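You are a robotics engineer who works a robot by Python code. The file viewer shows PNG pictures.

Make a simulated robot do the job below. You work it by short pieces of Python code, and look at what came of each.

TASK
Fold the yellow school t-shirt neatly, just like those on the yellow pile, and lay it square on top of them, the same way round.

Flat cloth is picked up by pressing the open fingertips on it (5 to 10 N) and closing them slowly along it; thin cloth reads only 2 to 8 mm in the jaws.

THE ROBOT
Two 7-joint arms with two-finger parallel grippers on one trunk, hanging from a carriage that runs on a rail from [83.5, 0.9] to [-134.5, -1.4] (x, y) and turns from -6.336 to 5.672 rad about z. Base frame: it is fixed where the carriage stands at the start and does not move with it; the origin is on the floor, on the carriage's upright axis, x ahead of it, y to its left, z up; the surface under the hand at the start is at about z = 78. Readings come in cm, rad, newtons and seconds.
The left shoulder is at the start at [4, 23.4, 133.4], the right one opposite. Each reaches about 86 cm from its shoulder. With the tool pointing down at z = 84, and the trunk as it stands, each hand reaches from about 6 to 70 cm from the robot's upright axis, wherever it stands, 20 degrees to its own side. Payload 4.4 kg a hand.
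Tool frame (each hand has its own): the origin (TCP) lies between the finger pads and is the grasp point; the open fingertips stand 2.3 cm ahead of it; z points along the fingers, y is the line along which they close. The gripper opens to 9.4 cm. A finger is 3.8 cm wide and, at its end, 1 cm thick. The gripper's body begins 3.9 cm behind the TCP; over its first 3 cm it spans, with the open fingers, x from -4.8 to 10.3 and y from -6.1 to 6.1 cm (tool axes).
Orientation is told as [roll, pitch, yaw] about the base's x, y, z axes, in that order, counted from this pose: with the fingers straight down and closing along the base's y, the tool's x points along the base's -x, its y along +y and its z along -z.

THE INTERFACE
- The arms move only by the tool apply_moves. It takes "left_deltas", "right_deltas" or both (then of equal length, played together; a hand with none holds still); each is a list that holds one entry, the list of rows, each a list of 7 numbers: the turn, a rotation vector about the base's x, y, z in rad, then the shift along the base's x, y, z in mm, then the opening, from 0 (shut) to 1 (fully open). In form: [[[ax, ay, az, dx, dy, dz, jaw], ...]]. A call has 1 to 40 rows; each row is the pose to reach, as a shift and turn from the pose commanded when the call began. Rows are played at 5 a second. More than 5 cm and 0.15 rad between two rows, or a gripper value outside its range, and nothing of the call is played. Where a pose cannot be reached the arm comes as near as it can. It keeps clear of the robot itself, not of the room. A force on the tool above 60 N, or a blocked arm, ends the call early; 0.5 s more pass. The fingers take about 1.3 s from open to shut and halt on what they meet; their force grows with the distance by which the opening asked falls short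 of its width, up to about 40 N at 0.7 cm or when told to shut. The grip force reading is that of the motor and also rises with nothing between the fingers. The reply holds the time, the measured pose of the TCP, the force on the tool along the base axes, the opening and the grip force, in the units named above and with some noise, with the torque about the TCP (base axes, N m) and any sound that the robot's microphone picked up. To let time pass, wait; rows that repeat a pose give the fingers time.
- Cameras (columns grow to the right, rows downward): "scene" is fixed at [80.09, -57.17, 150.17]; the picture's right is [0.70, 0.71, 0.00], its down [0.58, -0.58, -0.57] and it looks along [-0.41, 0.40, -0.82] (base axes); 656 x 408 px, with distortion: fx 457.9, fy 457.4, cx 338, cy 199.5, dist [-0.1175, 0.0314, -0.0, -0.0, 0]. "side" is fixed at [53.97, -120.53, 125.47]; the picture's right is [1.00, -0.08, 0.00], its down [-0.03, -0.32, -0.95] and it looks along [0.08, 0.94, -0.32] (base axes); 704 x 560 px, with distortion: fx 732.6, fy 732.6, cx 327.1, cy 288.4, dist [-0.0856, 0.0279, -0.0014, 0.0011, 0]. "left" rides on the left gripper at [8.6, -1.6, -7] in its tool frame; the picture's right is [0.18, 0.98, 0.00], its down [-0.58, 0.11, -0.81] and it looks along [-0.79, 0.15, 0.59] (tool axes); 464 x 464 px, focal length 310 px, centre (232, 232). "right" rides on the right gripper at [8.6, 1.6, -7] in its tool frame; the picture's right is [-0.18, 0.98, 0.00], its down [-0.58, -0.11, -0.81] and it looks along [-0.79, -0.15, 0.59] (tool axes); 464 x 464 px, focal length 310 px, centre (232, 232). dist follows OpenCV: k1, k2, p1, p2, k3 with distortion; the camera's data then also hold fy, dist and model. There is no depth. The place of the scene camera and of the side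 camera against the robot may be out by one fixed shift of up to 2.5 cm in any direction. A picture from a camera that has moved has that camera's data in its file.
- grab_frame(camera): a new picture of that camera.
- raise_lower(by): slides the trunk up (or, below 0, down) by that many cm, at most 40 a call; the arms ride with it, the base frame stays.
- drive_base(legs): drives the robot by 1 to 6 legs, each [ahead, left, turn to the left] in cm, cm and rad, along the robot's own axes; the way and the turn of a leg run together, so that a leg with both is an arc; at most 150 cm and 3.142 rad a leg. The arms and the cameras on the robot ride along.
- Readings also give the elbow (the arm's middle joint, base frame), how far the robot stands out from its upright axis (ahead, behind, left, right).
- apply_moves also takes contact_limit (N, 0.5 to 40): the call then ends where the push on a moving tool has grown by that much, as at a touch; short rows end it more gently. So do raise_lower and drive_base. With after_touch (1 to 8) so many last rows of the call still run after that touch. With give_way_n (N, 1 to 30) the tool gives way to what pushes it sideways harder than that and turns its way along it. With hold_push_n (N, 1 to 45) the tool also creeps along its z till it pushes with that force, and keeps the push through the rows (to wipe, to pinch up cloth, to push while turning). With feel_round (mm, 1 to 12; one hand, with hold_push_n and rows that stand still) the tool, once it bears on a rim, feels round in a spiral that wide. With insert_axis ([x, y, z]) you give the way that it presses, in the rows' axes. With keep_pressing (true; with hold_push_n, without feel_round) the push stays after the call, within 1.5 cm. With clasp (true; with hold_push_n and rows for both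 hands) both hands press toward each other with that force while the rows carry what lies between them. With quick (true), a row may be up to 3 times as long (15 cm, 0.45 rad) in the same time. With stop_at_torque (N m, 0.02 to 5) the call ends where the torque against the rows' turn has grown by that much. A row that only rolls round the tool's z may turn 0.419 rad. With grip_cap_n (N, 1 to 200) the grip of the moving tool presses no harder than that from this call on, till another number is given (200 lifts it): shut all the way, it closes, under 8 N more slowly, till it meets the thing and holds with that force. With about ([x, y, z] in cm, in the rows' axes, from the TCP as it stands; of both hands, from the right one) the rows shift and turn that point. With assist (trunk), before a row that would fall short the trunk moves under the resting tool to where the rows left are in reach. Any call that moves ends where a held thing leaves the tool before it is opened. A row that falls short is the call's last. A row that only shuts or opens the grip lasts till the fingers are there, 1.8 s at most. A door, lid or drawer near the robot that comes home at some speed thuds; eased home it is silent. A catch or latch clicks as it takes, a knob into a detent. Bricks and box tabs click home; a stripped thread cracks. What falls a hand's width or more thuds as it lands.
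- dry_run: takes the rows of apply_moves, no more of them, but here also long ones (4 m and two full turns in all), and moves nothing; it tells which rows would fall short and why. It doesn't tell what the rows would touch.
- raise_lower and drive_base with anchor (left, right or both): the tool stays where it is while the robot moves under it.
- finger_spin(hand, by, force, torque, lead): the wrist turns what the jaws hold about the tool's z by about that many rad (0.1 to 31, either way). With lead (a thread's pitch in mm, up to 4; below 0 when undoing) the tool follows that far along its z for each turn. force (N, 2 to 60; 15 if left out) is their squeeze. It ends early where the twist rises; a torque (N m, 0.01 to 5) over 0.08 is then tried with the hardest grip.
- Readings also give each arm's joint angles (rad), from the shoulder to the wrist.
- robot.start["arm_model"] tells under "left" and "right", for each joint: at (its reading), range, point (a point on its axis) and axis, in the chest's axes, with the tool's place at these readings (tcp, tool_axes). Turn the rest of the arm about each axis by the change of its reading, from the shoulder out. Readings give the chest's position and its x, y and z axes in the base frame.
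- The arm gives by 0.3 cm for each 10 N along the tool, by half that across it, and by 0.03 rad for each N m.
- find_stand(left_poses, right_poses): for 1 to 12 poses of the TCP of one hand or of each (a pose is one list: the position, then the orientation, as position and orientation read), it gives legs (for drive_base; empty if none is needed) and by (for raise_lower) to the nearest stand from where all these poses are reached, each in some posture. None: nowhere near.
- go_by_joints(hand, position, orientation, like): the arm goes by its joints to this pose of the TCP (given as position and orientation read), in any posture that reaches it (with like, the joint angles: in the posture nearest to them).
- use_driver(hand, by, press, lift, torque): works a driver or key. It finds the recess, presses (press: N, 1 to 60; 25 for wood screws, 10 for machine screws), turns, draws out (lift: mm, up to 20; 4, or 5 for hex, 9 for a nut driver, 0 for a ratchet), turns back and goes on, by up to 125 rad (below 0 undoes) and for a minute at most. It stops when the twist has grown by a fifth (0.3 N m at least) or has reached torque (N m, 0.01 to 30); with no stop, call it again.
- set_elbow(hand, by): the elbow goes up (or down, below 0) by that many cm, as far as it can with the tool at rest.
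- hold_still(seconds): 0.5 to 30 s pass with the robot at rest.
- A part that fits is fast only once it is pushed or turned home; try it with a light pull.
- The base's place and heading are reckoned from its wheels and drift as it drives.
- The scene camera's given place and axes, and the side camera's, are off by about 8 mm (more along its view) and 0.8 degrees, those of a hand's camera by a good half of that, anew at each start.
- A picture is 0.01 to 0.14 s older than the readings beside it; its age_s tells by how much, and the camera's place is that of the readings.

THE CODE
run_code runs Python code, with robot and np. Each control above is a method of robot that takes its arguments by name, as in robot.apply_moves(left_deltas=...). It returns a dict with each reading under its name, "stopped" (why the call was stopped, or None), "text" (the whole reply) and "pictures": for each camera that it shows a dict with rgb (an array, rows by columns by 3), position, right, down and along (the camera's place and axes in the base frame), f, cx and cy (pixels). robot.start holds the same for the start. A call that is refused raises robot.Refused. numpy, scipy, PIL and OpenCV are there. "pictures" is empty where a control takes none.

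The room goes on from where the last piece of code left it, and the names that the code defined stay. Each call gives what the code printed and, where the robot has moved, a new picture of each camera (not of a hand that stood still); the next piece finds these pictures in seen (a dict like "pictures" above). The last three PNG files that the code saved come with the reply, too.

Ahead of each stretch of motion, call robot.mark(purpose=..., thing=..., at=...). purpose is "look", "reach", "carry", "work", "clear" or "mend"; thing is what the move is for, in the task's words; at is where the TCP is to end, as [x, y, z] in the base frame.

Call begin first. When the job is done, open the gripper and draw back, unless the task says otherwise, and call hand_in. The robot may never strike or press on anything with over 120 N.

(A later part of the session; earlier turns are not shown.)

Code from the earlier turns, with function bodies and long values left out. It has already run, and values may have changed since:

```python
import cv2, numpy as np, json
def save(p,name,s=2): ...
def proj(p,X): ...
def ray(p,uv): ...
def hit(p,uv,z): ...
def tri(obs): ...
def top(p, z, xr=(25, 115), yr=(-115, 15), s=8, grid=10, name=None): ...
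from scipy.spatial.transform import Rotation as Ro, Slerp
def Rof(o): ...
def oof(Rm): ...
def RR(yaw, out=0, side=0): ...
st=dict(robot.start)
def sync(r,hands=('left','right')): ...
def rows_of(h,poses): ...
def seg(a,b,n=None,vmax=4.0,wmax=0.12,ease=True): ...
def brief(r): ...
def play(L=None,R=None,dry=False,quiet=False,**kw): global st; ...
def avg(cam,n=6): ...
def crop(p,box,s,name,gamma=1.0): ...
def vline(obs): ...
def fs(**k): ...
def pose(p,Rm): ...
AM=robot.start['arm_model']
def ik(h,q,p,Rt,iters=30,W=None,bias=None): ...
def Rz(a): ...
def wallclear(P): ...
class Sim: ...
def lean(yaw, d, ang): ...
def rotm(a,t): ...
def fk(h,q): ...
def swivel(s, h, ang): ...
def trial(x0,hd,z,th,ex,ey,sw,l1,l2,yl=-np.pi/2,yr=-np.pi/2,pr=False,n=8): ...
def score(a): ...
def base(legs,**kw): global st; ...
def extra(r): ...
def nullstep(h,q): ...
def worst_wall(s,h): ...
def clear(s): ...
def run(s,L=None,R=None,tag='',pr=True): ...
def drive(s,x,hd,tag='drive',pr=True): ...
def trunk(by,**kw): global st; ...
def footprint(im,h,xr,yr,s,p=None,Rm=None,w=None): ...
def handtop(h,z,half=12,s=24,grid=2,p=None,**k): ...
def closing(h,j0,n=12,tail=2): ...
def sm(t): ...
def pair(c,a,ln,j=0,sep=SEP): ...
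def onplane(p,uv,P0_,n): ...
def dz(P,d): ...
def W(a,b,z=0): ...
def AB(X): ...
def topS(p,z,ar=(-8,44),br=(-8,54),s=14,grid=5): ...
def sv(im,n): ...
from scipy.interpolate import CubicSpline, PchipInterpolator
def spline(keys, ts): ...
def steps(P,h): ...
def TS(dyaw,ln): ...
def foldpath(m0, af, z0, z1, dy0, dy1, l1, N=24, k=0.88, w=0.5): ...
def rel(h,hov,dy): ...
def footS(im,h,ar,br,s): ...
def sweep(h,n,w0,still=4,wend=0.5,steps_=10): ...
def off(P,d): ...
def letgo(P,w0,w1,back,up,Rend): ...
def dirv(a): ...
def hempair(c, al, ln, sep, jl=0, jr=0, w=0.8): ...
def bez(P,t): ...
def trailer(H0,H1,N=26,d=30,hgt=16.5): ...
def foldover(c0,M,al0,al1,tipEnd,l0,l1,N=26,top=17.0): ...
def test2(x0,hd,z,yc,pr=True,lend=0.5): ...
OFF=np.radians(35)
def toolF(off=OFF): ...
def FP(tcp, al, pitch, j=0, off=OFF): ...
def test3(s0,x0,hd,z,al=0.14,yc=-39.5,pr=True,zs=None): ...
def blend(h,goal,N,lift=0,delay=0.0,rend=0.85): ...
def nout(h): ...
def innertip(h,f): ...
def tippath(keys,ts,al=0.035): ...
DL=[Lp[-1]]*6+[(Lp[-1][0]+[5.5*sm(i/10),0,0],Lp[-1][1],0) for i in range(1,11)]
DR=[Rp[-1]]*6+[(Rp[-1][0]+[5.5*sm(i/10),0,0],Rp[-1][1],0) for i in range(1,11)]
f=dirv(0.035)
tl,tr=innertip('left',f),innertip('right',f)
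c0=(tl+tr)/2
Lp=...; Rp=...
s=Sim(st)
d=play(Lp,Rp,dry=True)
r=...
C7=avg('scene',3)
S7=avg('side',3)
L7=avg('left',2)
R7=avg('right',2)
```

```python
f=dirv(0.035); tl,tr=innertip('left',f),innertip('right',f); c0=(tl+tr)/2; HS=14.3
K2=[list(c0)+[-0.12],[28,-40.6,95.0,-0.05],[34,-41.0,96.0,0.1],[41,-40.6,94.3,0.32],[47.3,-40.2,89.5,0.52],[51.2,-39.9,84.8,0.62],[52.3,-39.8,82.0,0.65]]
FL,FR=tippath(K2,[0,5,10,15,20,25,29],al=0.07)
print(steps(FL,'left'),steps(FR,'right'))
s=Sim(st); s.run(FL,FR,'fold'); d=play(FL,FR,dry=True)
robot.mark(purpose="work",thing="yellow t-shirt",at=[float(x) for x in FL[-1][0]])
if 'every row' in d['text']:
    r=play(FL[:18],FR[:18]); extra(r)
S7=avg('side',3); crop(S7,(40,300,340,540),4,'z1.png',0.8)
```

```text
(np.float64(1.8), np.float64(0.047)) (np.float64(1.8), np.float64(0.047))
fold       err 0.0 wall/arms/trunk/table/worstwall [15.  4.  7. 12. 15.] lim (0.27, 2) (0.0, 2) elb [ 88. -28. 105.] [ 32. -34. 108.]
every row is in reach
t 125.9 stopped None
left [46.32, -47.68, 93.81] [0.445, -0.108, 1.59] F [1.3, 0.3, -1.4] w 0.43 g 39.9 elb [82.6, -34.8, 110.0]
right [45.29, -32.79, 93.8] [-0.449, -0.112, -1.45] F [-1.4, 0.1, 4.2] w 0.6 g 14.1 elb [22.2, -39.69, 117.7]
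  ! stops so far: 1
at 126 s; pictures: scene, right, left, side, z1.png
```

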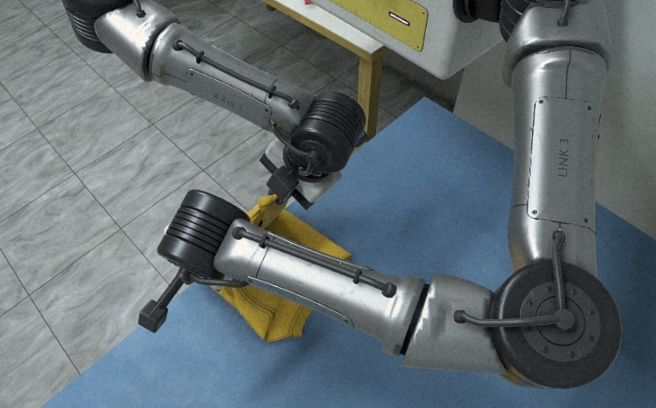

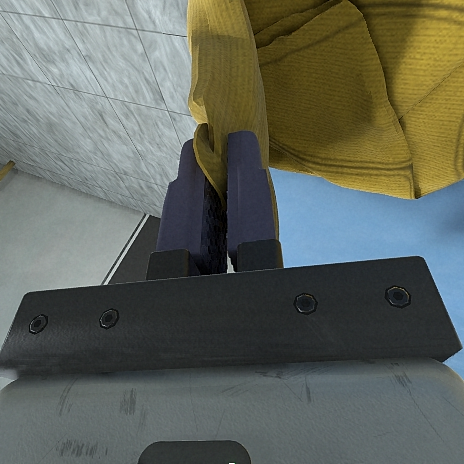

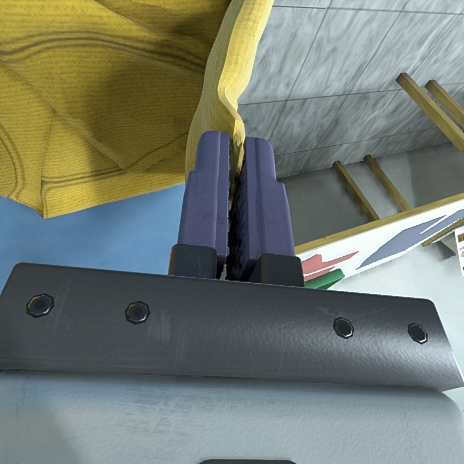

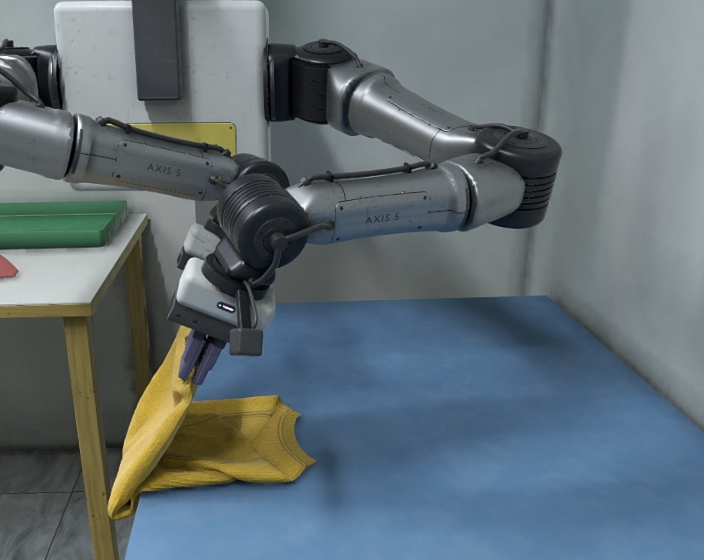

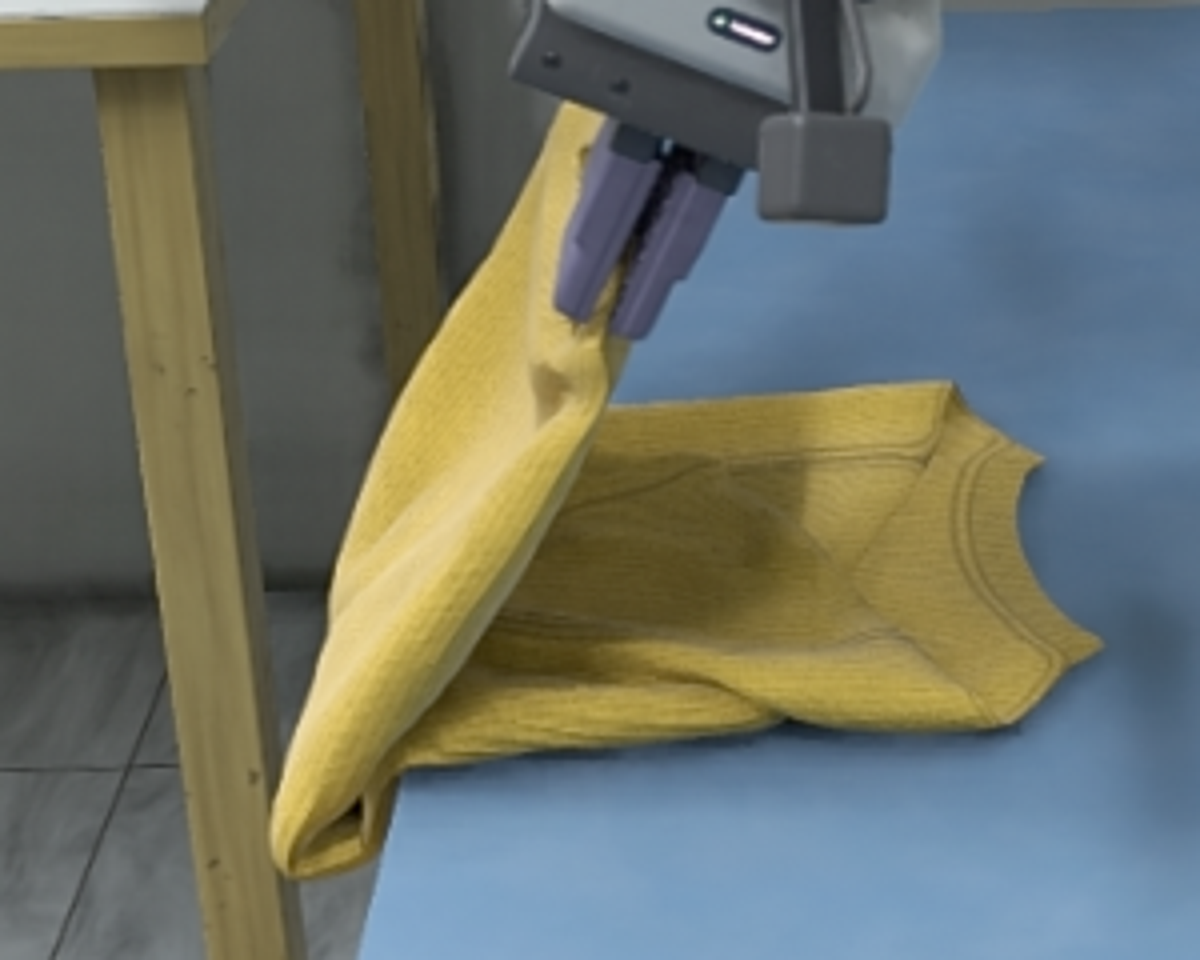

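```python
r=play(FL[18:],FR[18:]); extra(r)
S7=avg('side',3); crop(S7,(60,320,360,540),4,'z1.png',0.8)
C7=avg('scene',3); crop(C7,(160,170,400,370),5,'z2.png',0.8)
```

```text
t 129.1 stopped None
left [53.9, -47.16, 84.02] [0.649, -0.094, 1.567] F [1.7, -1.1, -2.0] w 0.43 g 39.6 elb [87.9, -28.1, 105.4]
right [52.92, -32.33, 83.98] [-0.651, -0.103, -1.426] F [0.0, -2.0, 2.7] w 0.49 g 39.8 elb [32.1, -34.5, 107.9]
  ! stops so far: 1
at 129 s; pictures: scene, right, left, side, z1.png, z2.png
```

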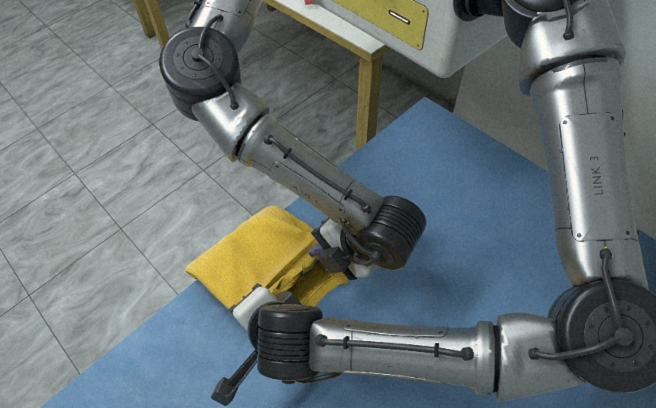

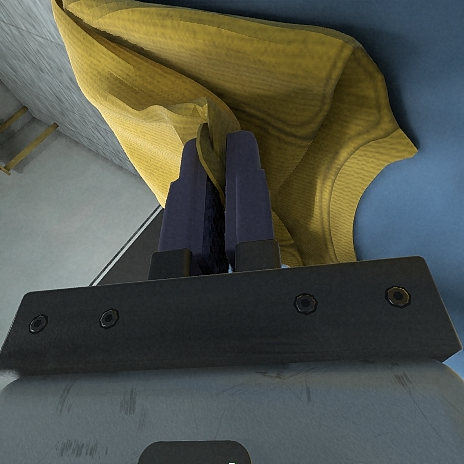

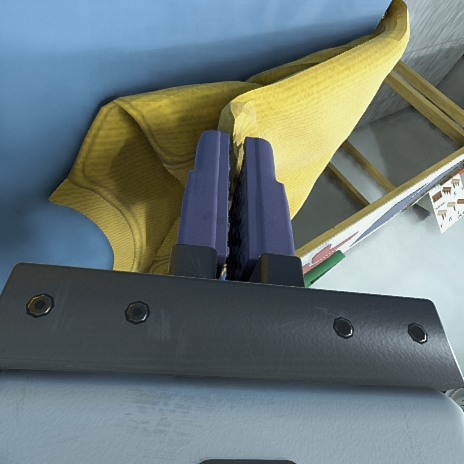

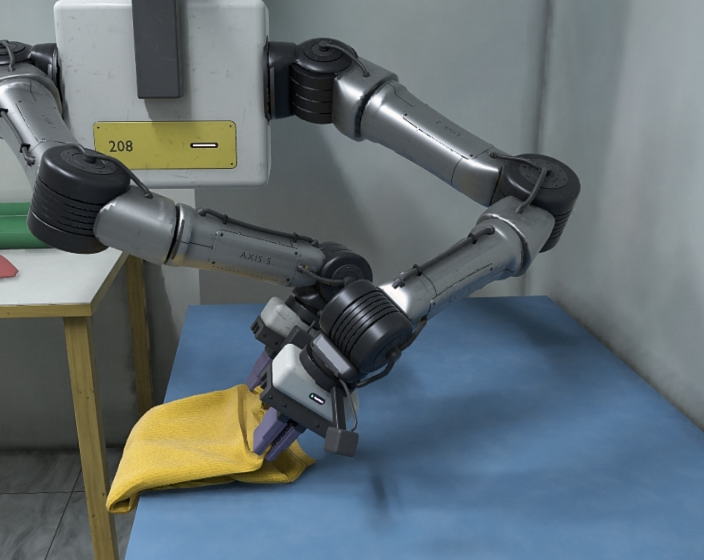

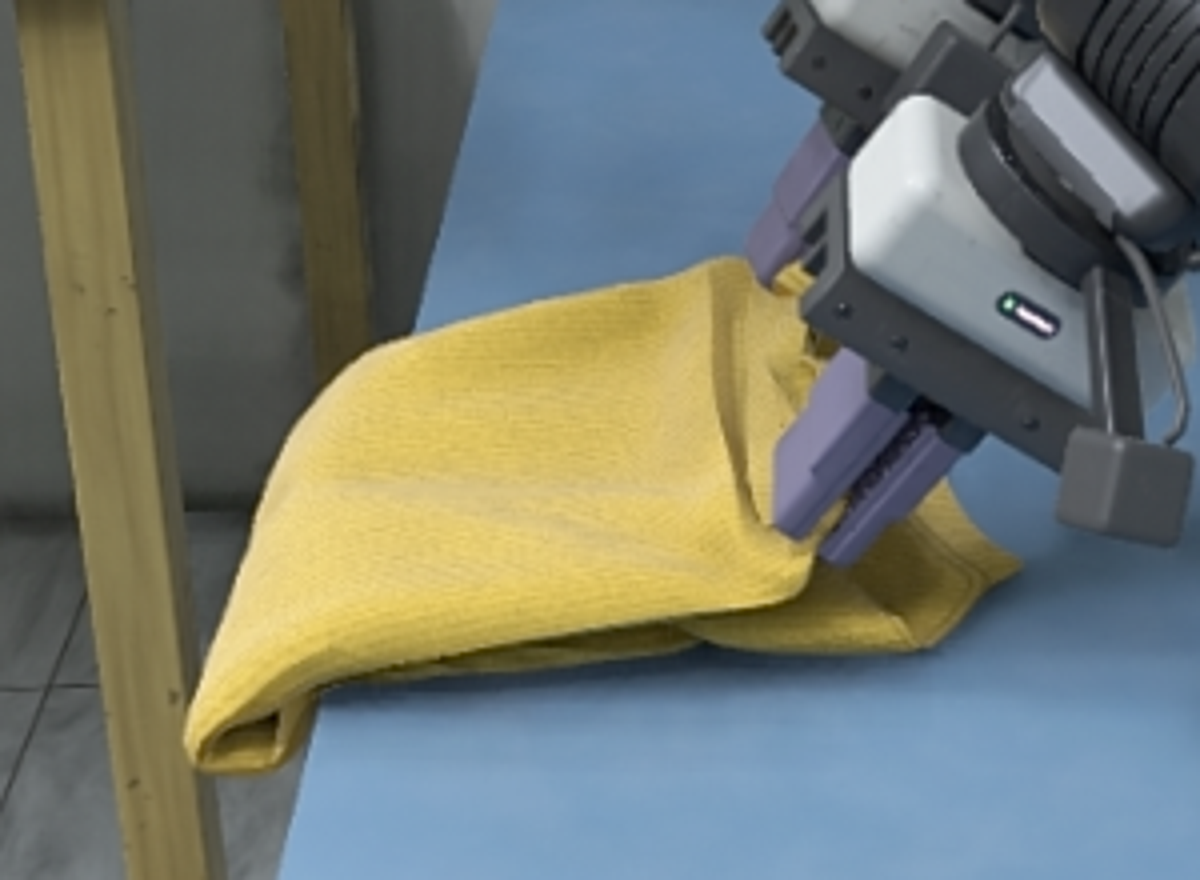

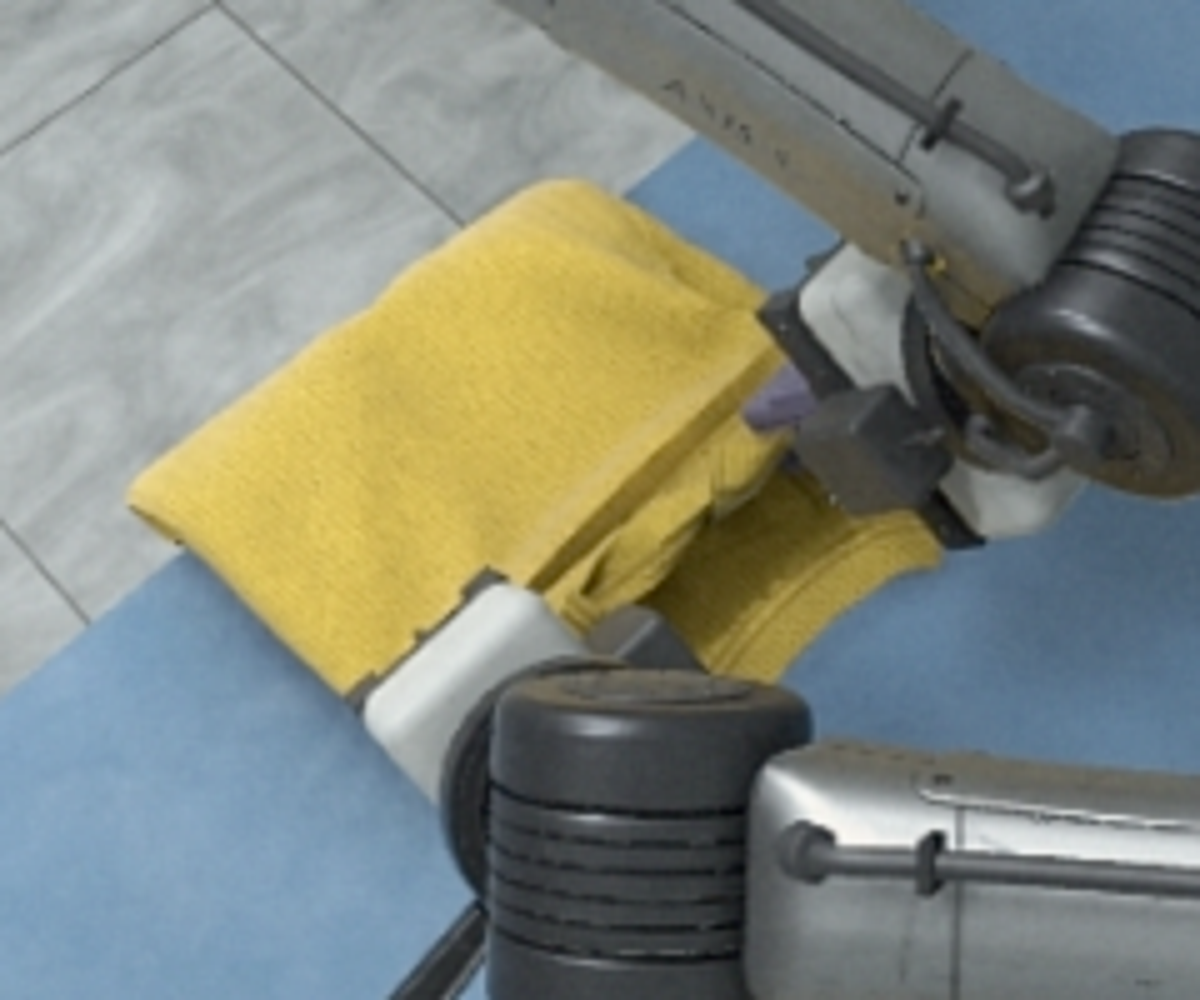

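```python
EL,ER=tippath([K2[-1],[52.2,-39.8,81.0,0.68]],[0,2],al=0.07)
aE,bE=hempair(np.array([55,-40,92.]),0.07,0.25,HS+1.5)
GL=letgo(EL[-1],0.45,3.8,4.6,7,aE[1]); GR=letgo(ER[-1],0.5,3.8,4.6,7,bE[1])
GL=GL[:10]+off(GL[10:],[-1,-1.5,0]); GR=GR[:10]+off(GR[10:],[-2.5,1,0])
s=Sim(st); s.run(EL+GL,ER+GR,'letgo'); d=play(EL+GL,ER+GR,dry=True)
robot.mark(purpose="clear",thing="yellow t-shirt",at=[float(x) for x in GL[-1][0]])
if 'every row' in d['text']:
    r=play(EL+GL,ER+GR); extra(r); sync(r)
S8=avg('side',3); crop(S8,(60,320,360,540),4,'z1.png',0.8)
L8=avg('left',2); R8=avg('right',2); C8=avg('scene',3)
sv(np.hstack([top(p,79.8,(28,66),(-56,-24),s=12,grid=5) for p in (C8,L8,R8)]),'z2.png')
```

```text
letgo      err 1.5 wall/arms/trunk/table/worstwall [13.  3.  7. 11. 14.] lim (0.55, 7) (0.0, 2) elb [ 86. -33. 113.] [ 26. -39. 116.]
right hand would fall short: row 11, 12, 13 (row 11: joint 2, 6 at its end (1 is at the shoulder); short by 1.0 cm and 0.0 rad; another posture of the arm reaches the last pose; with assist the robot looks for a place from which the rows are in reach)
at 129 s; pictures: scene, side, z1.png, z2.png
```

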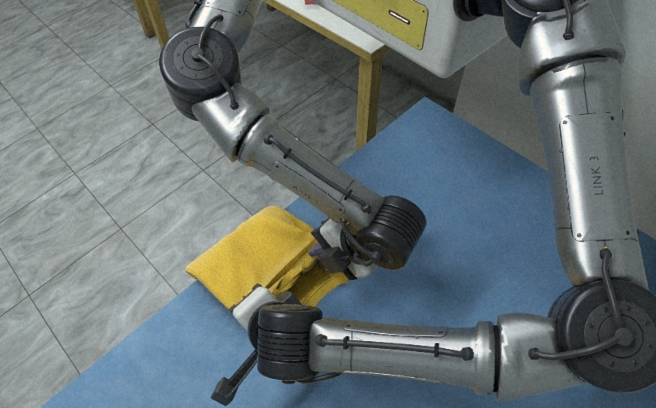

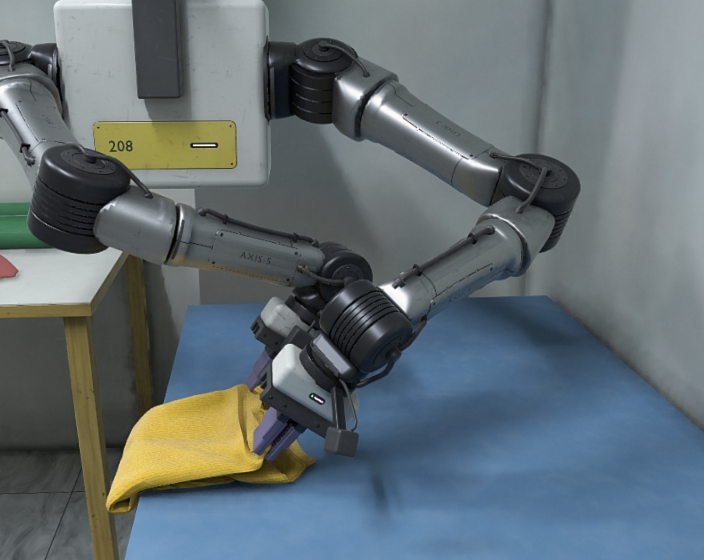

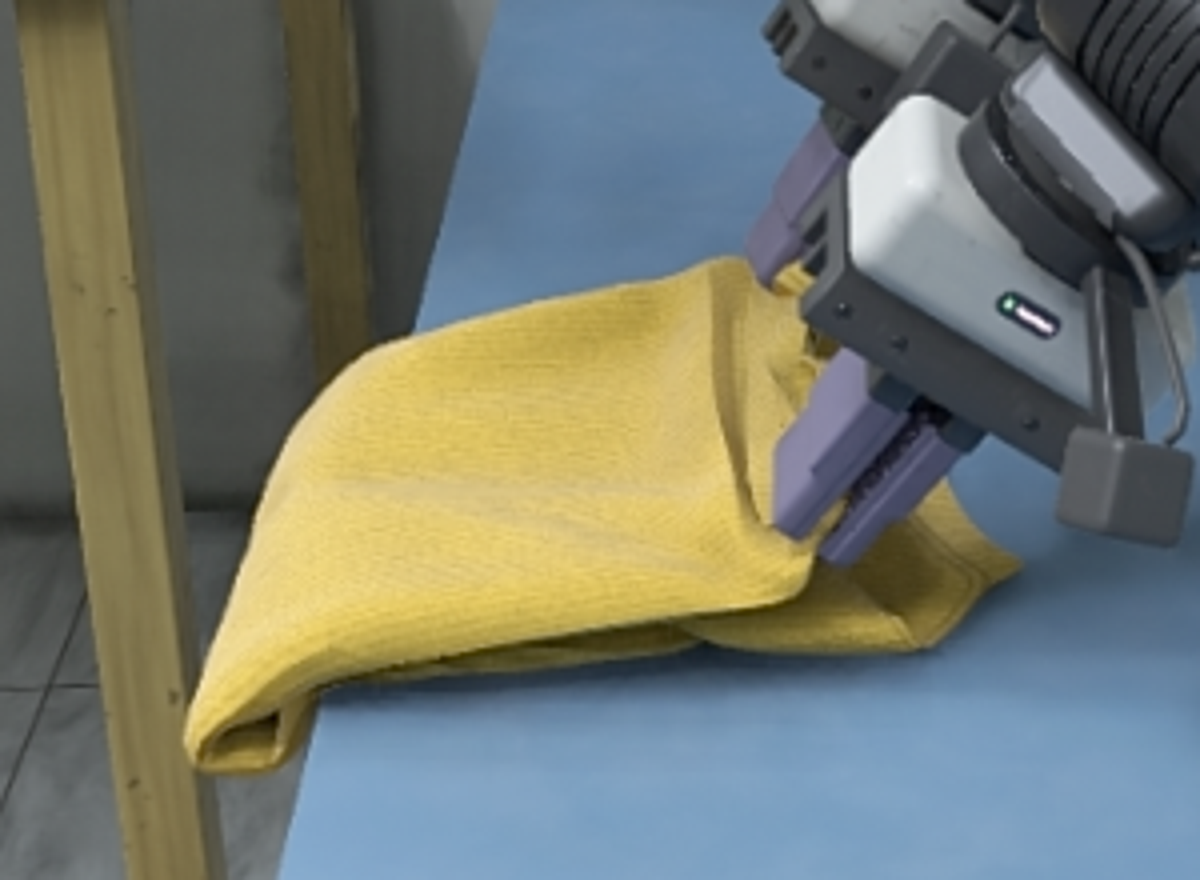

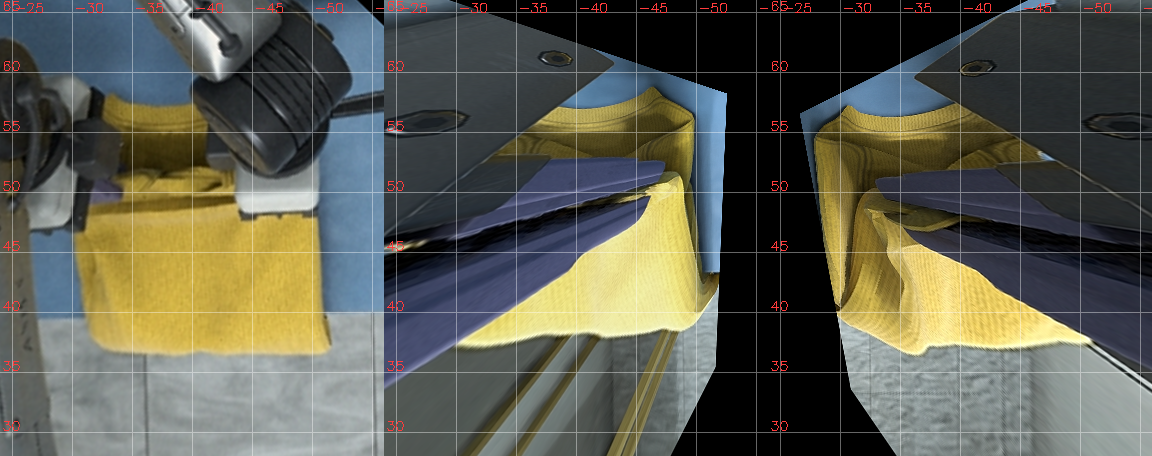

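```python
def tippathw(keys,ts,al):
    f_=PchipInterpolator(ts,np.array(keys,float)); L_=[];R_=[]
    for t in range(1,ts[-1]+1):
        y=f_(t); j=0 if y[4]<1.25 else y[4]/9.4
        a,b=hempair(y[:3],al,y[3],y[5],j,j,w=y[4]); L_.append(a); R_.append(b)
    return L_,R_
GL,GR=tippathw([K2[-1]+[0.55,HS],[52.2,-39.8,81.0,0.68,0.55,HS],[52.2,-39.8,81.0,0.68,3.6,HS],[52.4,-39.8,81.1,0.66,3.6,HS],[54.8,-39.8,81.7,0.5,3.6,HS],[57.5,-39.8,82.8,0.32,3.6,HS],[57.8,-39.9,87,0.2,3.8,HS+0.6],[56,-40.2,93,0.15,4.2,HS+2]],[0,2,5,7,11,15,19,23],0.07)
print(steps(GL,'left'),steps(GR,'right'))
s=Sim(st); s.run(GL,GR,'letgo'); d=play(GL,GR,dry=True)
robot.mark(purpose="clear",thing="yellow t-shirt",at=[float(x) for x in GL[-1][0]])
if 'every row' in d['text']:
    r=play(GL,GR); extra(r); sync(r)
    S8=avg('side',3); crop(S8,(60,320,360,540),4,'z1.png',0.8)
    L8=avg('left',2); R8=avg('right',2); C8=avg('scene',3)
    sv(np.hstack([top(p,79.8,(28,66),(-56,-24),s=14,grid=5) for p in (C8,L8,R8)]),'z2.png')
```

```text
(np.float64(1.9), np.float64(0.048)) (np.float64(1.8), np.float64(0.048))
letgo      err 0.0 wall/arms/trunk/table/worstwall [15.  3.  7. 11. 15.] lim (0.55, 7) (0.0, 2) elb [ 85. -34. 114.] [ 24. -38. 112.]
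every row is in reach
t 134.3 stopped None
left [54.87, -48.76, 95.61] [0.148, -0.119, 1.627] F [1.3, 0.9, -1.8] w 4.23 g 0.0 elb [85.3, -33.7, 113.5]
right [53.72, -31.85, 95.68] [-0.145, -0.122, -1.482] F [1.4, -0.4, 0.4] w 4.23 g 0.0 elb [24.4, -38.6, 112.4]
  ! stops so far: 1
at 134 s; pictures: scene, right, left, side, z1.png, z2.png
```

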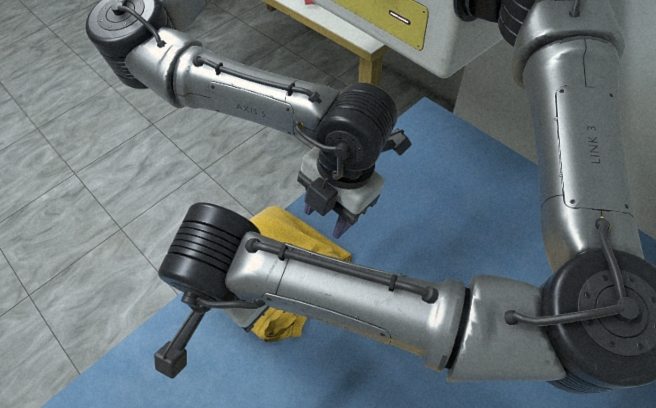

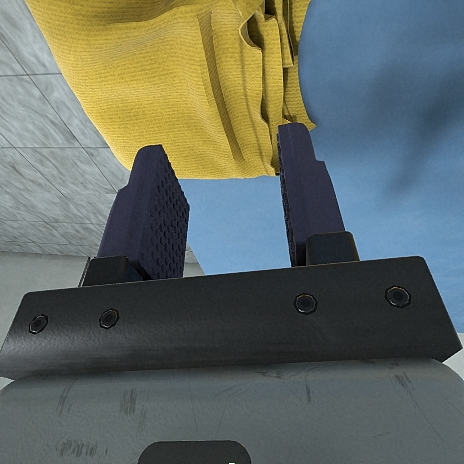

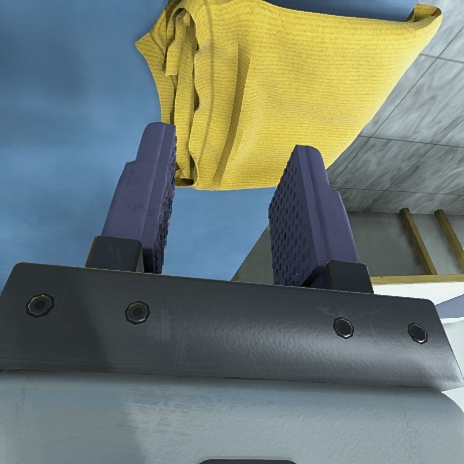

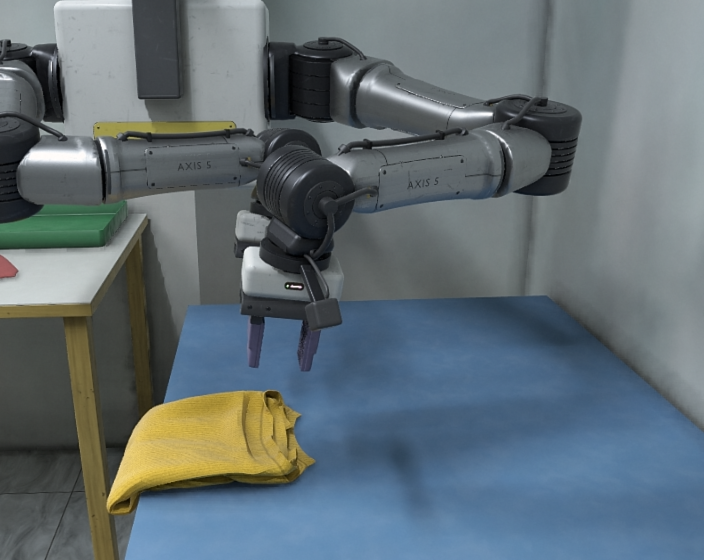

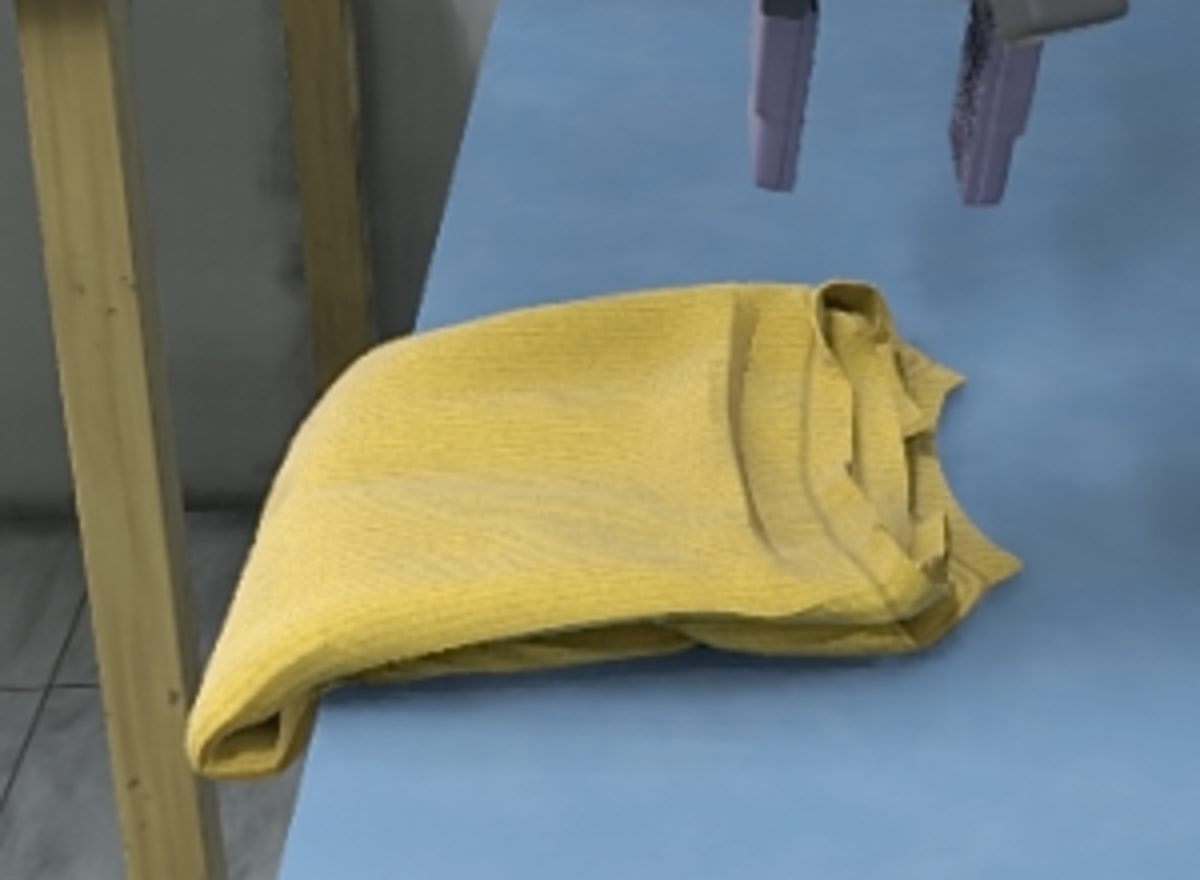

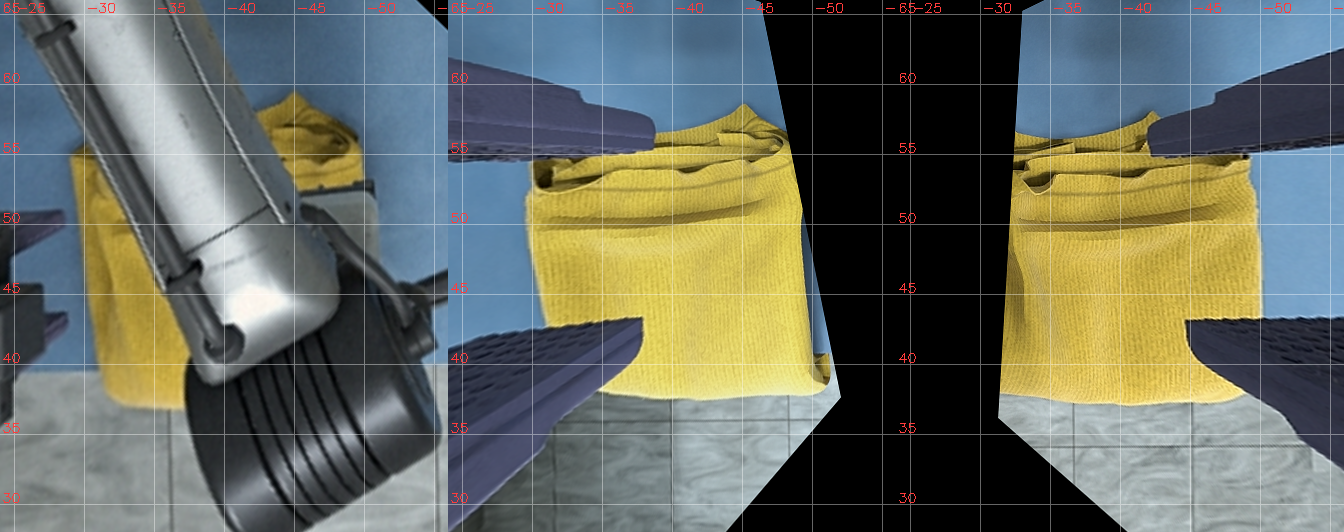

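```python
for nm,uv in (('outer tip',(107,505)),('bottom outer',(111,514)),('bottom inner',(129,514)),('edge',(139,493)),('top over edge',(139,478))):
    print(nm,onplane(S8,uv,np.array([0,-50.8,0.]),np.array([0,1.,0])).round(1))
print('corner',tri([(S8,(107,505)),(C7,(160+128/5,170+497/5)),(L8,(442,15))]))
print('table edge L',[hit(L8,uv,77.95).round(1) for uv in ((268,224),(245,260))],'R',[hit(R8,uv,77.95).round(1) for uv in ((190,248),(203,272))])
print('table edge S',[hit(S8,uv,77.95).round(1) for uv in ((126,558),(160,425))],'C',[hit(C8,uv,77.95).round(1) for uv in ((100,358),(330,173))])
def FP(tcp,al,pitch,j=0,off=OFF):
    return (np.array(tcp,float),Rz(al)@Ro.from_euler('y',pitch).as_matrix()@toolF(off),j)
def anchored(s,x,hd,tag='anchor',pr=True,n=10):
    pl,pr_=s.pose('left'),s.pose('right'); x0,h0=s.x,s.hd; res=[]
    for t in np.linspace(0,1,n+1)[1:]:
        s.x=x0+(x-x0)*t; s.y=0.0106*s.x; s.hd=h0+(hd-h0)*t; res.append(s.run([pl],[pr_],pr=False))
    if pr: print(f'{tag:10s} err {max(r[0] for r in res):.1f}',np.min([r[1] for r in res],0).round(0),res[-1][2],s.state('left')[2][3].round(0),s.state('right')[2][3].round(0))
ALP=0.05; AE=-0.12+np.pi
def test4(z,x0,hd,park,top_,p1,pr=True):
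    s=Sim(st); dzz=s.z-z
    g=np.array([35.3,-41,78.0]); pre=g-7*dirv(ALP+OFF)+[0,0,-1]
    a=(np.array(park)+[0,0,dzz],RR(-2.0,0.35),0.5); b=FP(pre+[-2,0,dzz+3],ALP,0.1,1)
    s.run(seg(s.pose('left'),a,10),seg(s.pose('right'),b,14),'pre',pr); s.z=z
    s.run(None,seg(s.pose('right'),FP(pre,ALP,-0.25),4)+[FP(g,ALP,-0.25),FP(g+[0,0,1],ALP,0)],'sandwich',pr)
    if pr: print(s.q['right'].round(2))
    top_=np.array(top_,float)
    s.run(None,[FP(g+(top_-g)*t,ALP,np.pi/2*t) for t in np.linspace(0,1,10)],'lift',pr)
    if pr: print(s.q['right'].round(2))
    anchored(s,x0,hd,pr=pr)
    if pr: print(s.q['right'].round(2),s.q['left'].round(2))
    p1=np.array(p1,float)
    s.run(None,[FP(top_+(p1-top_)*t,ALP+(AE-ALP)*t,np.pi/2+0.3*t*t) for t in np.linspace(0,1,18)],'spin',pr)
    if pr: print(s.q['right'].round(2))
    p2=np.array([71,-96.3,104.]); 
    s.run(None,[FP(p1+(p2-p1)*t,AE,np.pi/2+0.3+(np.pi/2-0.3-0.4)*min(1,t*1.3)) for t in np.linspace(0,1,10)],'out',pr)
    if pr: print(s.q['right'].round(2))
    p3=np.array([51.2,-94,85.7])
    s.run(None,[FP(p2+(p3-p2)*t,AE,np.pi-0.4+0.15*t) for t in np.linspace(0,1,16)],'lay',pr)
    if pr: print(s.q['right'].round(2))
    return s
test4(106,62,-0.76,[84,-52,100],[48,-47,106],[60,-80,108]);
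```

```text
outer tip [ 35.2 -50.8  77.2]
bottom outer [ 35.6 -50.8  76. ]
bottom inner [ 37.5 -50.8  75.9]
edge [ 38.9 -50.8  78.6]
top over edge [ 39.1 -50.8  80.6]
corner (array([ 35.40270032, -50.55380871,  76.96344369]), [0.23378032680782557, 0.5761758404812576, 0.6453142656766696])
table edge L [array([ 38.9, -19.1,  78. ]), array([38.5, -5.1, 78. ])] R [array([ 39. , -73.5,  78. ]), array([ 39. , -85.8,  78. ])]
table edge S [array([ 39.1, -60.9,  78. ]), array([ 39. , -34.3,  78. ])] C [array([ 39.3, -70.6,  78. ]), array([ 38.5, -18.1,  78. ])]
pre        err 0.0 wall/arms/trunk/table/worstwall [ 5.  6. 10. 22.  5.] lim (0.53, 6) (0.27, 2) elb [ 98. -17. 120.] [ -2. -28.  98.]
sandwich   err 0.0 wall/arms/trunk/table/worstwall [ 5. 34. 12.  9.  5.] lim (9, 0) (0.29, 6) elb [ 98. -17. 107.] [  1. -27.  82.]
[ 0.75  0.46 -1.07  1.49  2.43 -1.42 -0.02]
lift       err 0.0 wall/arms/trunk/table/worstwall [ 5. 25. 11.  9.  5.] lim (9, 0) (0.03, 6) elb [ 98. -17. 107.] [ 21. -39. 114.]
[ 1.79 -0.1  -1.53  1.02  2.32 -1.98  1.2 ]
anchor     err 0.0 [ 1. 25. 10. 21.  1.] {'left': (0.19, 2), 'right': (0.0, 6)} [100. -18. 109.] [ 20. -43. 110.]
[ 1.17  1.78 -0.82  2.13  2.46 -2.01  1.4 ] [ 1.65 -0.21 -1.39  1.12  1.54 -1.4   0.09]
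spin       err 0.0 wall/arms/trunk/table/worstwall [ 3. 15. 10. 22.  3.] lim (9, 0) (0.0, 6) elb [100. -18. 109.] [ 32. -49. 121.]
[-0.35  2.02  0.33  1.57  1.52 -1.02 -1.82]
out        err 1.9 wall/arms/trunk/table/worstwall [ 3. 24. 10. 22.  3.] lim (9, 0) (0.0, 1) elb [100. -18. 109.] [ 45. -56. 114.]
[-1.15  2.19  0.78  0.85  2.86 -0.27 -2.68]
lay        err 12.9 wall/arms/trunk/table/worstwall [ 3. 27. 10. 12.  3.] lim (9, 0) (0.0, 1) elb [100. -18. 109.] [ 27. -50. 106.]
[-1.15  1.64  0.82  1.26  2.86 -0.19 -3.  ]
at 134 s; pictures: none, as the robot has not moved
```

```python
def run2(s,L,R):
    # like run, also gives the largest joint step
    mx=0; err=0; cl=np.full(5,99.); lim=9
    for i in range(max(len(L or []),len(R or []))):
        q0=s.q['right'].copy(); e,c,l=s.run([L[min(i,len(L)-1)]] if L else None,[R[min(i,len(R)-1)]] if R else None,pr=False)
        mx=max(mx,np.abs(s.q['right']-q0).max()); err=max(err,e); cl=np.minimum(cl,c); lim=min(lim,l['right'][0])
    return err,cl,lim,mx
def flip(g,pa,pb,pend,N):
    # lift from g, hang at pa, spin, and come out level at pb
    ts=np.array([0,0.36,0.62,0.8,1.0])*N
    K=np.array([[*g,ALP,0],[*pa,ALP+0.1,1.45],[*((np.array(pa)+pb)/2),ALP+(AE-ALP)*0.6,np.pi/2],[*(np.array(pa)*0.2+np.array(pb)*0.8),ALP+(AE-ALP)*0.95,np.pi/2+0.25],[*pb,AE,pend]])
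    f_=PchipInterpolator(ts,K); return [FP(f_(t)[:3],f_(t)[3],f_(t)[4]) for t in range(1,N+1)]
def test5(z,x0,hd,park,pa,pb,pr=False,N=24):
    s=Sim(st); dzz=s.z-z; out={}
    g=np.array([35.3,-41,78.0]); pre=g-7*dirv(ALP+OFF)+[0,0,-1]
    a=(np.array(park)+[0,0,dzz],RR(-2.0,0.35),0.5); b=FP(pre+[-2,0,dzz+3],ALP,0.1,1)
    out['pre']=run2(s,seg(s.pose('left'),a,5),seg(s.pose('right'),b,8)); s.z=z
    out['take']=run2(s,None,seg(s.pose('right'),FP(pre,ALP,-0.25),2)+[FP(g,ALP,-0.25),FP(g+[0,0,1],ALP,0)])
    out['flip']=run2(s,None,flip(g+[0,0,1],pa,np.array(pb),np.pi-0.7,N)); qa=s.q['right'].copy()
    pl,pr_=s.pose('left'),s.pose('right'); xs,hs=s.x,s.hd; rs=[]
    for t in np.linspace(0,1,9)[1:]:
        s.x=xs+(x0-xs)*t; s.y=0.0106*s.x; s.hd=hs+(hd-hs)*t; rs.append(run2(s,[pl],[pr_]))
    out['base']=(max(r[0] for r in rs),np.min([r[1] for r in rs],0),min(r[2] for r in rs),max(r[3] for r in rs)); qb=s.q['right'].copy()
    p2=np.array([71,-96.3,104.]); pb=np.array(pb,float)
    out['out']=run2(s,None,[FP(pb+(p2-pb)*t,AE,np.pi-0.7+0.3*t) for t in np.linspace(0,1,9)]); qc=s.q['right'].copy()
    p3=np.array([51.2,-94,85.7])
    out['lay']=run2(s,None,[FP(p2+(p3-p2)*t,AE,np.pi-0.4+0.15*t) for t in np.linspace(0,1,10)])
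    if pr:
        for k,o in out.items(): print(k,round(o[0],1),o[1].round(0),o[2],round(o[3],2))
        print(qa.round(2),qb.round(2),qc.round(2),s.q['right'].round(2),s.state('left')[2][3].round(0),s.state('right')[2][3].round(0))
    return out,s
test5(112,62,-0.76,[80,-55,100],[48,-45,106],[58,-64,106],True); print()
test5(110,62,-0.76,[80,-56,100],[46,-44,106],[50,-68,106],True);
```

```text
pre 0.0 [ 6.  7. 11. 19.  7.] 0.33 0.45
take 0.0 [ 6. 34. 11.  9.  7.] 0.2 0.24
flip 2.6 [ 6.  8.  8. 10.  7.] 0.0 0.44
base 0.0 [ 3. 16.  9. 25.  4.] 0.21 0.26
out 0.0 [ 5. 16.  9. 23.  8.] 0.21 0.43
lay 5.2 [ 5. 22.  9.  3.  8.] 0.0 0.62
[ 1.57 -0.05 -1.48  1.23  0.91 -0.81 -1.26] [ 1.51  1.82 -1.44  2.3   0.94 -0.82 -1.17] [ 1.4   0.98 -1.28  0.74  1.99 -0.42 -2.43] [ 0.48  0.83  0.29  0.71  1.74 -0.78 -3.  ] [ 95. -20. 112.] [ 39. -49.  92.]

pre 0.0 [ 7.  8. 11. 20.  7.] 0.33 0.43
take 0.0 [ 7. 34. 11.  9.  7.] 0.23 0.23
flip 0.0 [ 7. 13.  7. 10.  7.] 0.0 0.5
base 0.0 [ 4. 24.  9. 21.  5.] 0.38 0.28
out 0.0 [ 5. 22.  9. 21.  9.] 0.25 0.36
lay 1.8 [ 5. 22.  9.  4.  9.] 0.0 0.41
[ 1.84  0.08 -1.88  1.24  1.28 -0.5  -1.26] [ 2.32  1.99 -1.91  2.13  1.23 -1.04 -1.73] [ 1.61  0.99 -1.7   0.75  2.33 -0.36 -2.53] [ 0.52  0.86  0.27  0.74  1.76 -0.79 -3.  ] [ 94. -20. 111.] [ 39. -50.  91.]
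at 134 s; pictures: none, as the robot has not moved
```

```python
def manifold(s,h,pose,q0,n=60,step=0.12):
    B=Rz(s.hd); p=B.T@(np.array(pose[0])-s.org()); Rt=B.T@pose[1]; rg=np.array(AM[h]['range']); out=[]
    q,e1,e2=ik(h,q0,p,Rt,iters=80)
    if e1+30*e2>0.2: return []
    for sg in (1,-1):
        qq=q.copy(); prev=None; lst=[]
        for i in range(n):
            tp,tR,pts,axs=fk(h,qq); J=np.vstack([np.cross(axs,(tp-pts)/100).T,axs.T*0.3]); nv=np.linalg.svd(J)[2][-1]
            nv=nv*(sg if prev is None else np.sign(nv@prev)); prev=nv
            lst.append((qq.copy(),B@pts[3]+s.org()))
            q2=qq+step*nv
            if (q2<rg[:,0]).any() or (q2>rg[:,1]).any(): break
            qq,_,_=ik(h,q2,p,Rt)
        out=lst if sg==1 else lst[::-1]+out
    return out
s=Sim(st); s.x=62; s.y=0.66; s.hd=-0.76; s.z=110
for pit in (0.25,0.45):
  for q0 in ([1.4,0.98,-1.28,0.74,1.99,-0.42,-2.43],[1.4,0.98,-1.28,0.74,-1.15,0.5,0.7]):
    m=manifold(s,'right',FP([51.2,-94,85.7],AE,np.pi-pit),q0); print(pit,len(m))
    for q,e in m[::5]: print('   ',q.round(2),e.round(0))
```

```text
0.25 0
0.25 55
    [ 1.48  1.11 -2.54  0.67  1.29  0.79 -0.82] [ 39. -55. 106.]
    [ 1.31  1.18 -2.1   0.67  0.95  0.69 -0.75] [ 37. -54. 104.]
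    [ 1.1   1.2  -1.66  0.67  0.62  0.62 -0.64] [ 36. -54. 102.]
    [ 0.9   1.19 -1.23  0.67  0.28  0.59 -0.51] [ 35. -53. 100.]
    [ 0.72  1.15 -0.83  0.68 -0.1   0.58 -0.34] [ 35. -52.  98.]
    [ 0.62  1.1  -0.53  0.68 -0.42  0.6  -0.21] [ 36. -52.  97.]
    [ 0.56  1.   -0.16  0.68 -0.85  0.67 -0.05] [ 37. -51.  94.]
    [ 0.56  0.89  0.2   0.68 -1.28  0.79  0.05] [ 39. -51.  92.]
    [ 0.64  0.76  0.57  0.68 -1.71  0.94  0.06] [ 43. -51.  91.]
    [ 0.77  0.65  0.93  0.67 -2.12  1.1  -0.  ] [ 47. -51.  91.]
    [ 0.93  0.59  1.3   0.67 -2.52  1.22 -0.13] [ 50. -53.  93.]
0.45 13
    [ 0.56  1.06 -0.25  0.75  2.05 -0.62 -3.  ] [ 36. -51.  95.]
    [ 0.54  0.95  0.05  0.75  1.72 -0.74 -2.94] [ 38. -51.  93.]
    [ 0.6   0.8   0.43  0.75  1.32 -0.91 -2.96] [ 41. -51.  91.]
0.45 53
    [ 1.59  1.15 -2.55  0.75  1.03  0.6  -0.79] [ 38. -55. 108.]
    [ 1.41  1.21 -2.13  0.75  0.67  0.52 -0.66] [ 36. -54. 106.]
    [ 1.2   1.24 -1.72  0.75  0.32  0.48 -0.5 ] [ 35. -54. 104.]
    [ 0.99  1.23 -1.32  0.75 -0.03  0.47 -0.32] [ 35. -53. 102.]
    [ 0.79  1.2  -0.93  0.76 -0.39  0.49 -0.14] [ 34. -52. 100.]
    [ 0.66  1.15 -0.62  0.76 -0.7   0.53  0.  ] [ 35. -52.  98.]
    [ 0.56  1.05 -0.24  0.76 -1.11  0.62  0.14] [ 36. -51.  95.]
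    [ 0.55  0.92  0.14  0.76 -1.52  0.77  0.2 ] [ 38. -51.  93.]
    [ 0.63  0.77  0.51  0.76 -1.92  0.95  0.17] [ 43. -51.  91.]
    [ 0.76  0.65  0.88  0.75 -2.3   1.11  0.06] [ 47. -51.  91.]
    [ 0.94  0.56  1.24  0.75 -2.69  1.23 -0.11] [ 51. -53.  93.]
at 134 s; pictures: none, as the robot has not moved
```

```python
rgR=np.array(AM['right']['range'])
for x0,z in ((62,110),(62,103),(56,104),(56,110)):
  for offd in (35,40):
    row=[]
    for pit in (0.35,0.5,0.65):
        s=Sim(st); s.x=x0; s.y=0.0106*x0; s.hd=-0.76; s.z=z
        m=manifold(s,'right',FP([51.2,-94,86],AE,np.pi-pit,0,np.radians(offd)),[0.6,0.9,0.05,0.75,1.7,-0.7,-2.8],n=25)
        if m:
            mg=[(float(np.minimum(q-rgR[:,0],rgR[:,1]-q).min()),e[2]) for q,e in m]; row.append((pit,round(max(mg)[0],2),round(max(mg)[1])))
        else: row.append((pit,None))
    print(x0,z,offd,row)
```

```text
62 110 35 [(0.35, 0.01, 91), (0.5, 0.11, 93), (0.65, 0.23, 95)]
62 110 40 [(0.35, 0.09, 90), (0.5, 0.22, 92), (0.65, 0.35, 95)]
62 103 35 [(0.35, 0.24, 86), (0.5, 0.32, 89), (0.65, 0.4, 92)]
62 103 40 [(0.35, 0.34, 86), (0.5, 0.44, 89), (0.65, 0.54, 93)]
56 104 35 [(0.35, 0.32, 87), (0.5, 0.43, 90), (0.65, 0.54, 93)]
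56 104 40 [(0.35, 0.46, 87), (0.5, 0.6, 92), (0.65, 0.73, 96)]
56 110 35 [(0.35, 0.11, 91), (0.5, 0.24, 93), (0.65, 0.38, 96)]
56 110 40 [(0.35, 0.22, 90), (0.5, 0.39, 93), (0.65, 0.57, 97)]
at 134 s; pictures: none, as the robot has not moved
```

```python
OFF=np.radians(38)
def FP(tcp,al,pitch,j=0,off=None):
    return (np.array(tcp,float),Rz(al)@Ro.from_euler('y',pitch).as_matrix()@toolF(OFF if off is None else off),j)
ZC=108.0; dzz=st['chest position'][2]-ZC
g=np.array([35.0,-41,78.0]); pre=g-7.5*dirv(ALP+OFF)+[0,0,-1]
a=(np.array([80,-56,100+dzz]),RR(-2.0,0.35),0.45); b=FP(pre+[0,0,dzz],ALP,-0.25,8/9.4)
Lp=blend('left',a,24,rend=0.95); Rp=blend('right',b,24,lift=2,rend=0.95)
print(steps(Lp,'left'),steps(Rp,'right'))
s=Sim(st); s.run(Lp,Rp,'pre'); d=play(Lp,Rp,dry=True)
print([np.round(p[0],0).tolist() for p in Rp[::3]])
robot.mark(purpose="reach",thing="folded yellow t-shirt",at=[float(x) for x in g])
```

```text
(np.float64(1.9), np.float64(0.132)) (np.float64(1.8), np.float64(0.104))
pre        err 0.0 wall/arms/trunk/table/worstwall [ 7.  6. 10. 16.  7.] lim (0.57, 6) (0.19, 6) elb [ 96. -22. 120.] [  4. -28.  95.]
every row is in reach
[[53.0, -32.0, 96.0], [51.0, -34.0, 97.0], [47.0, -36.0, 97.0], [43.0, -38.0, 96.0], [38.0, -41.0, 95.0], [34.0, -43.0, 93.0], [31.0, -45.0, 91.0], [29.0, -46.0, 89.0]]
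at 134 s; pictures: scene, side
```

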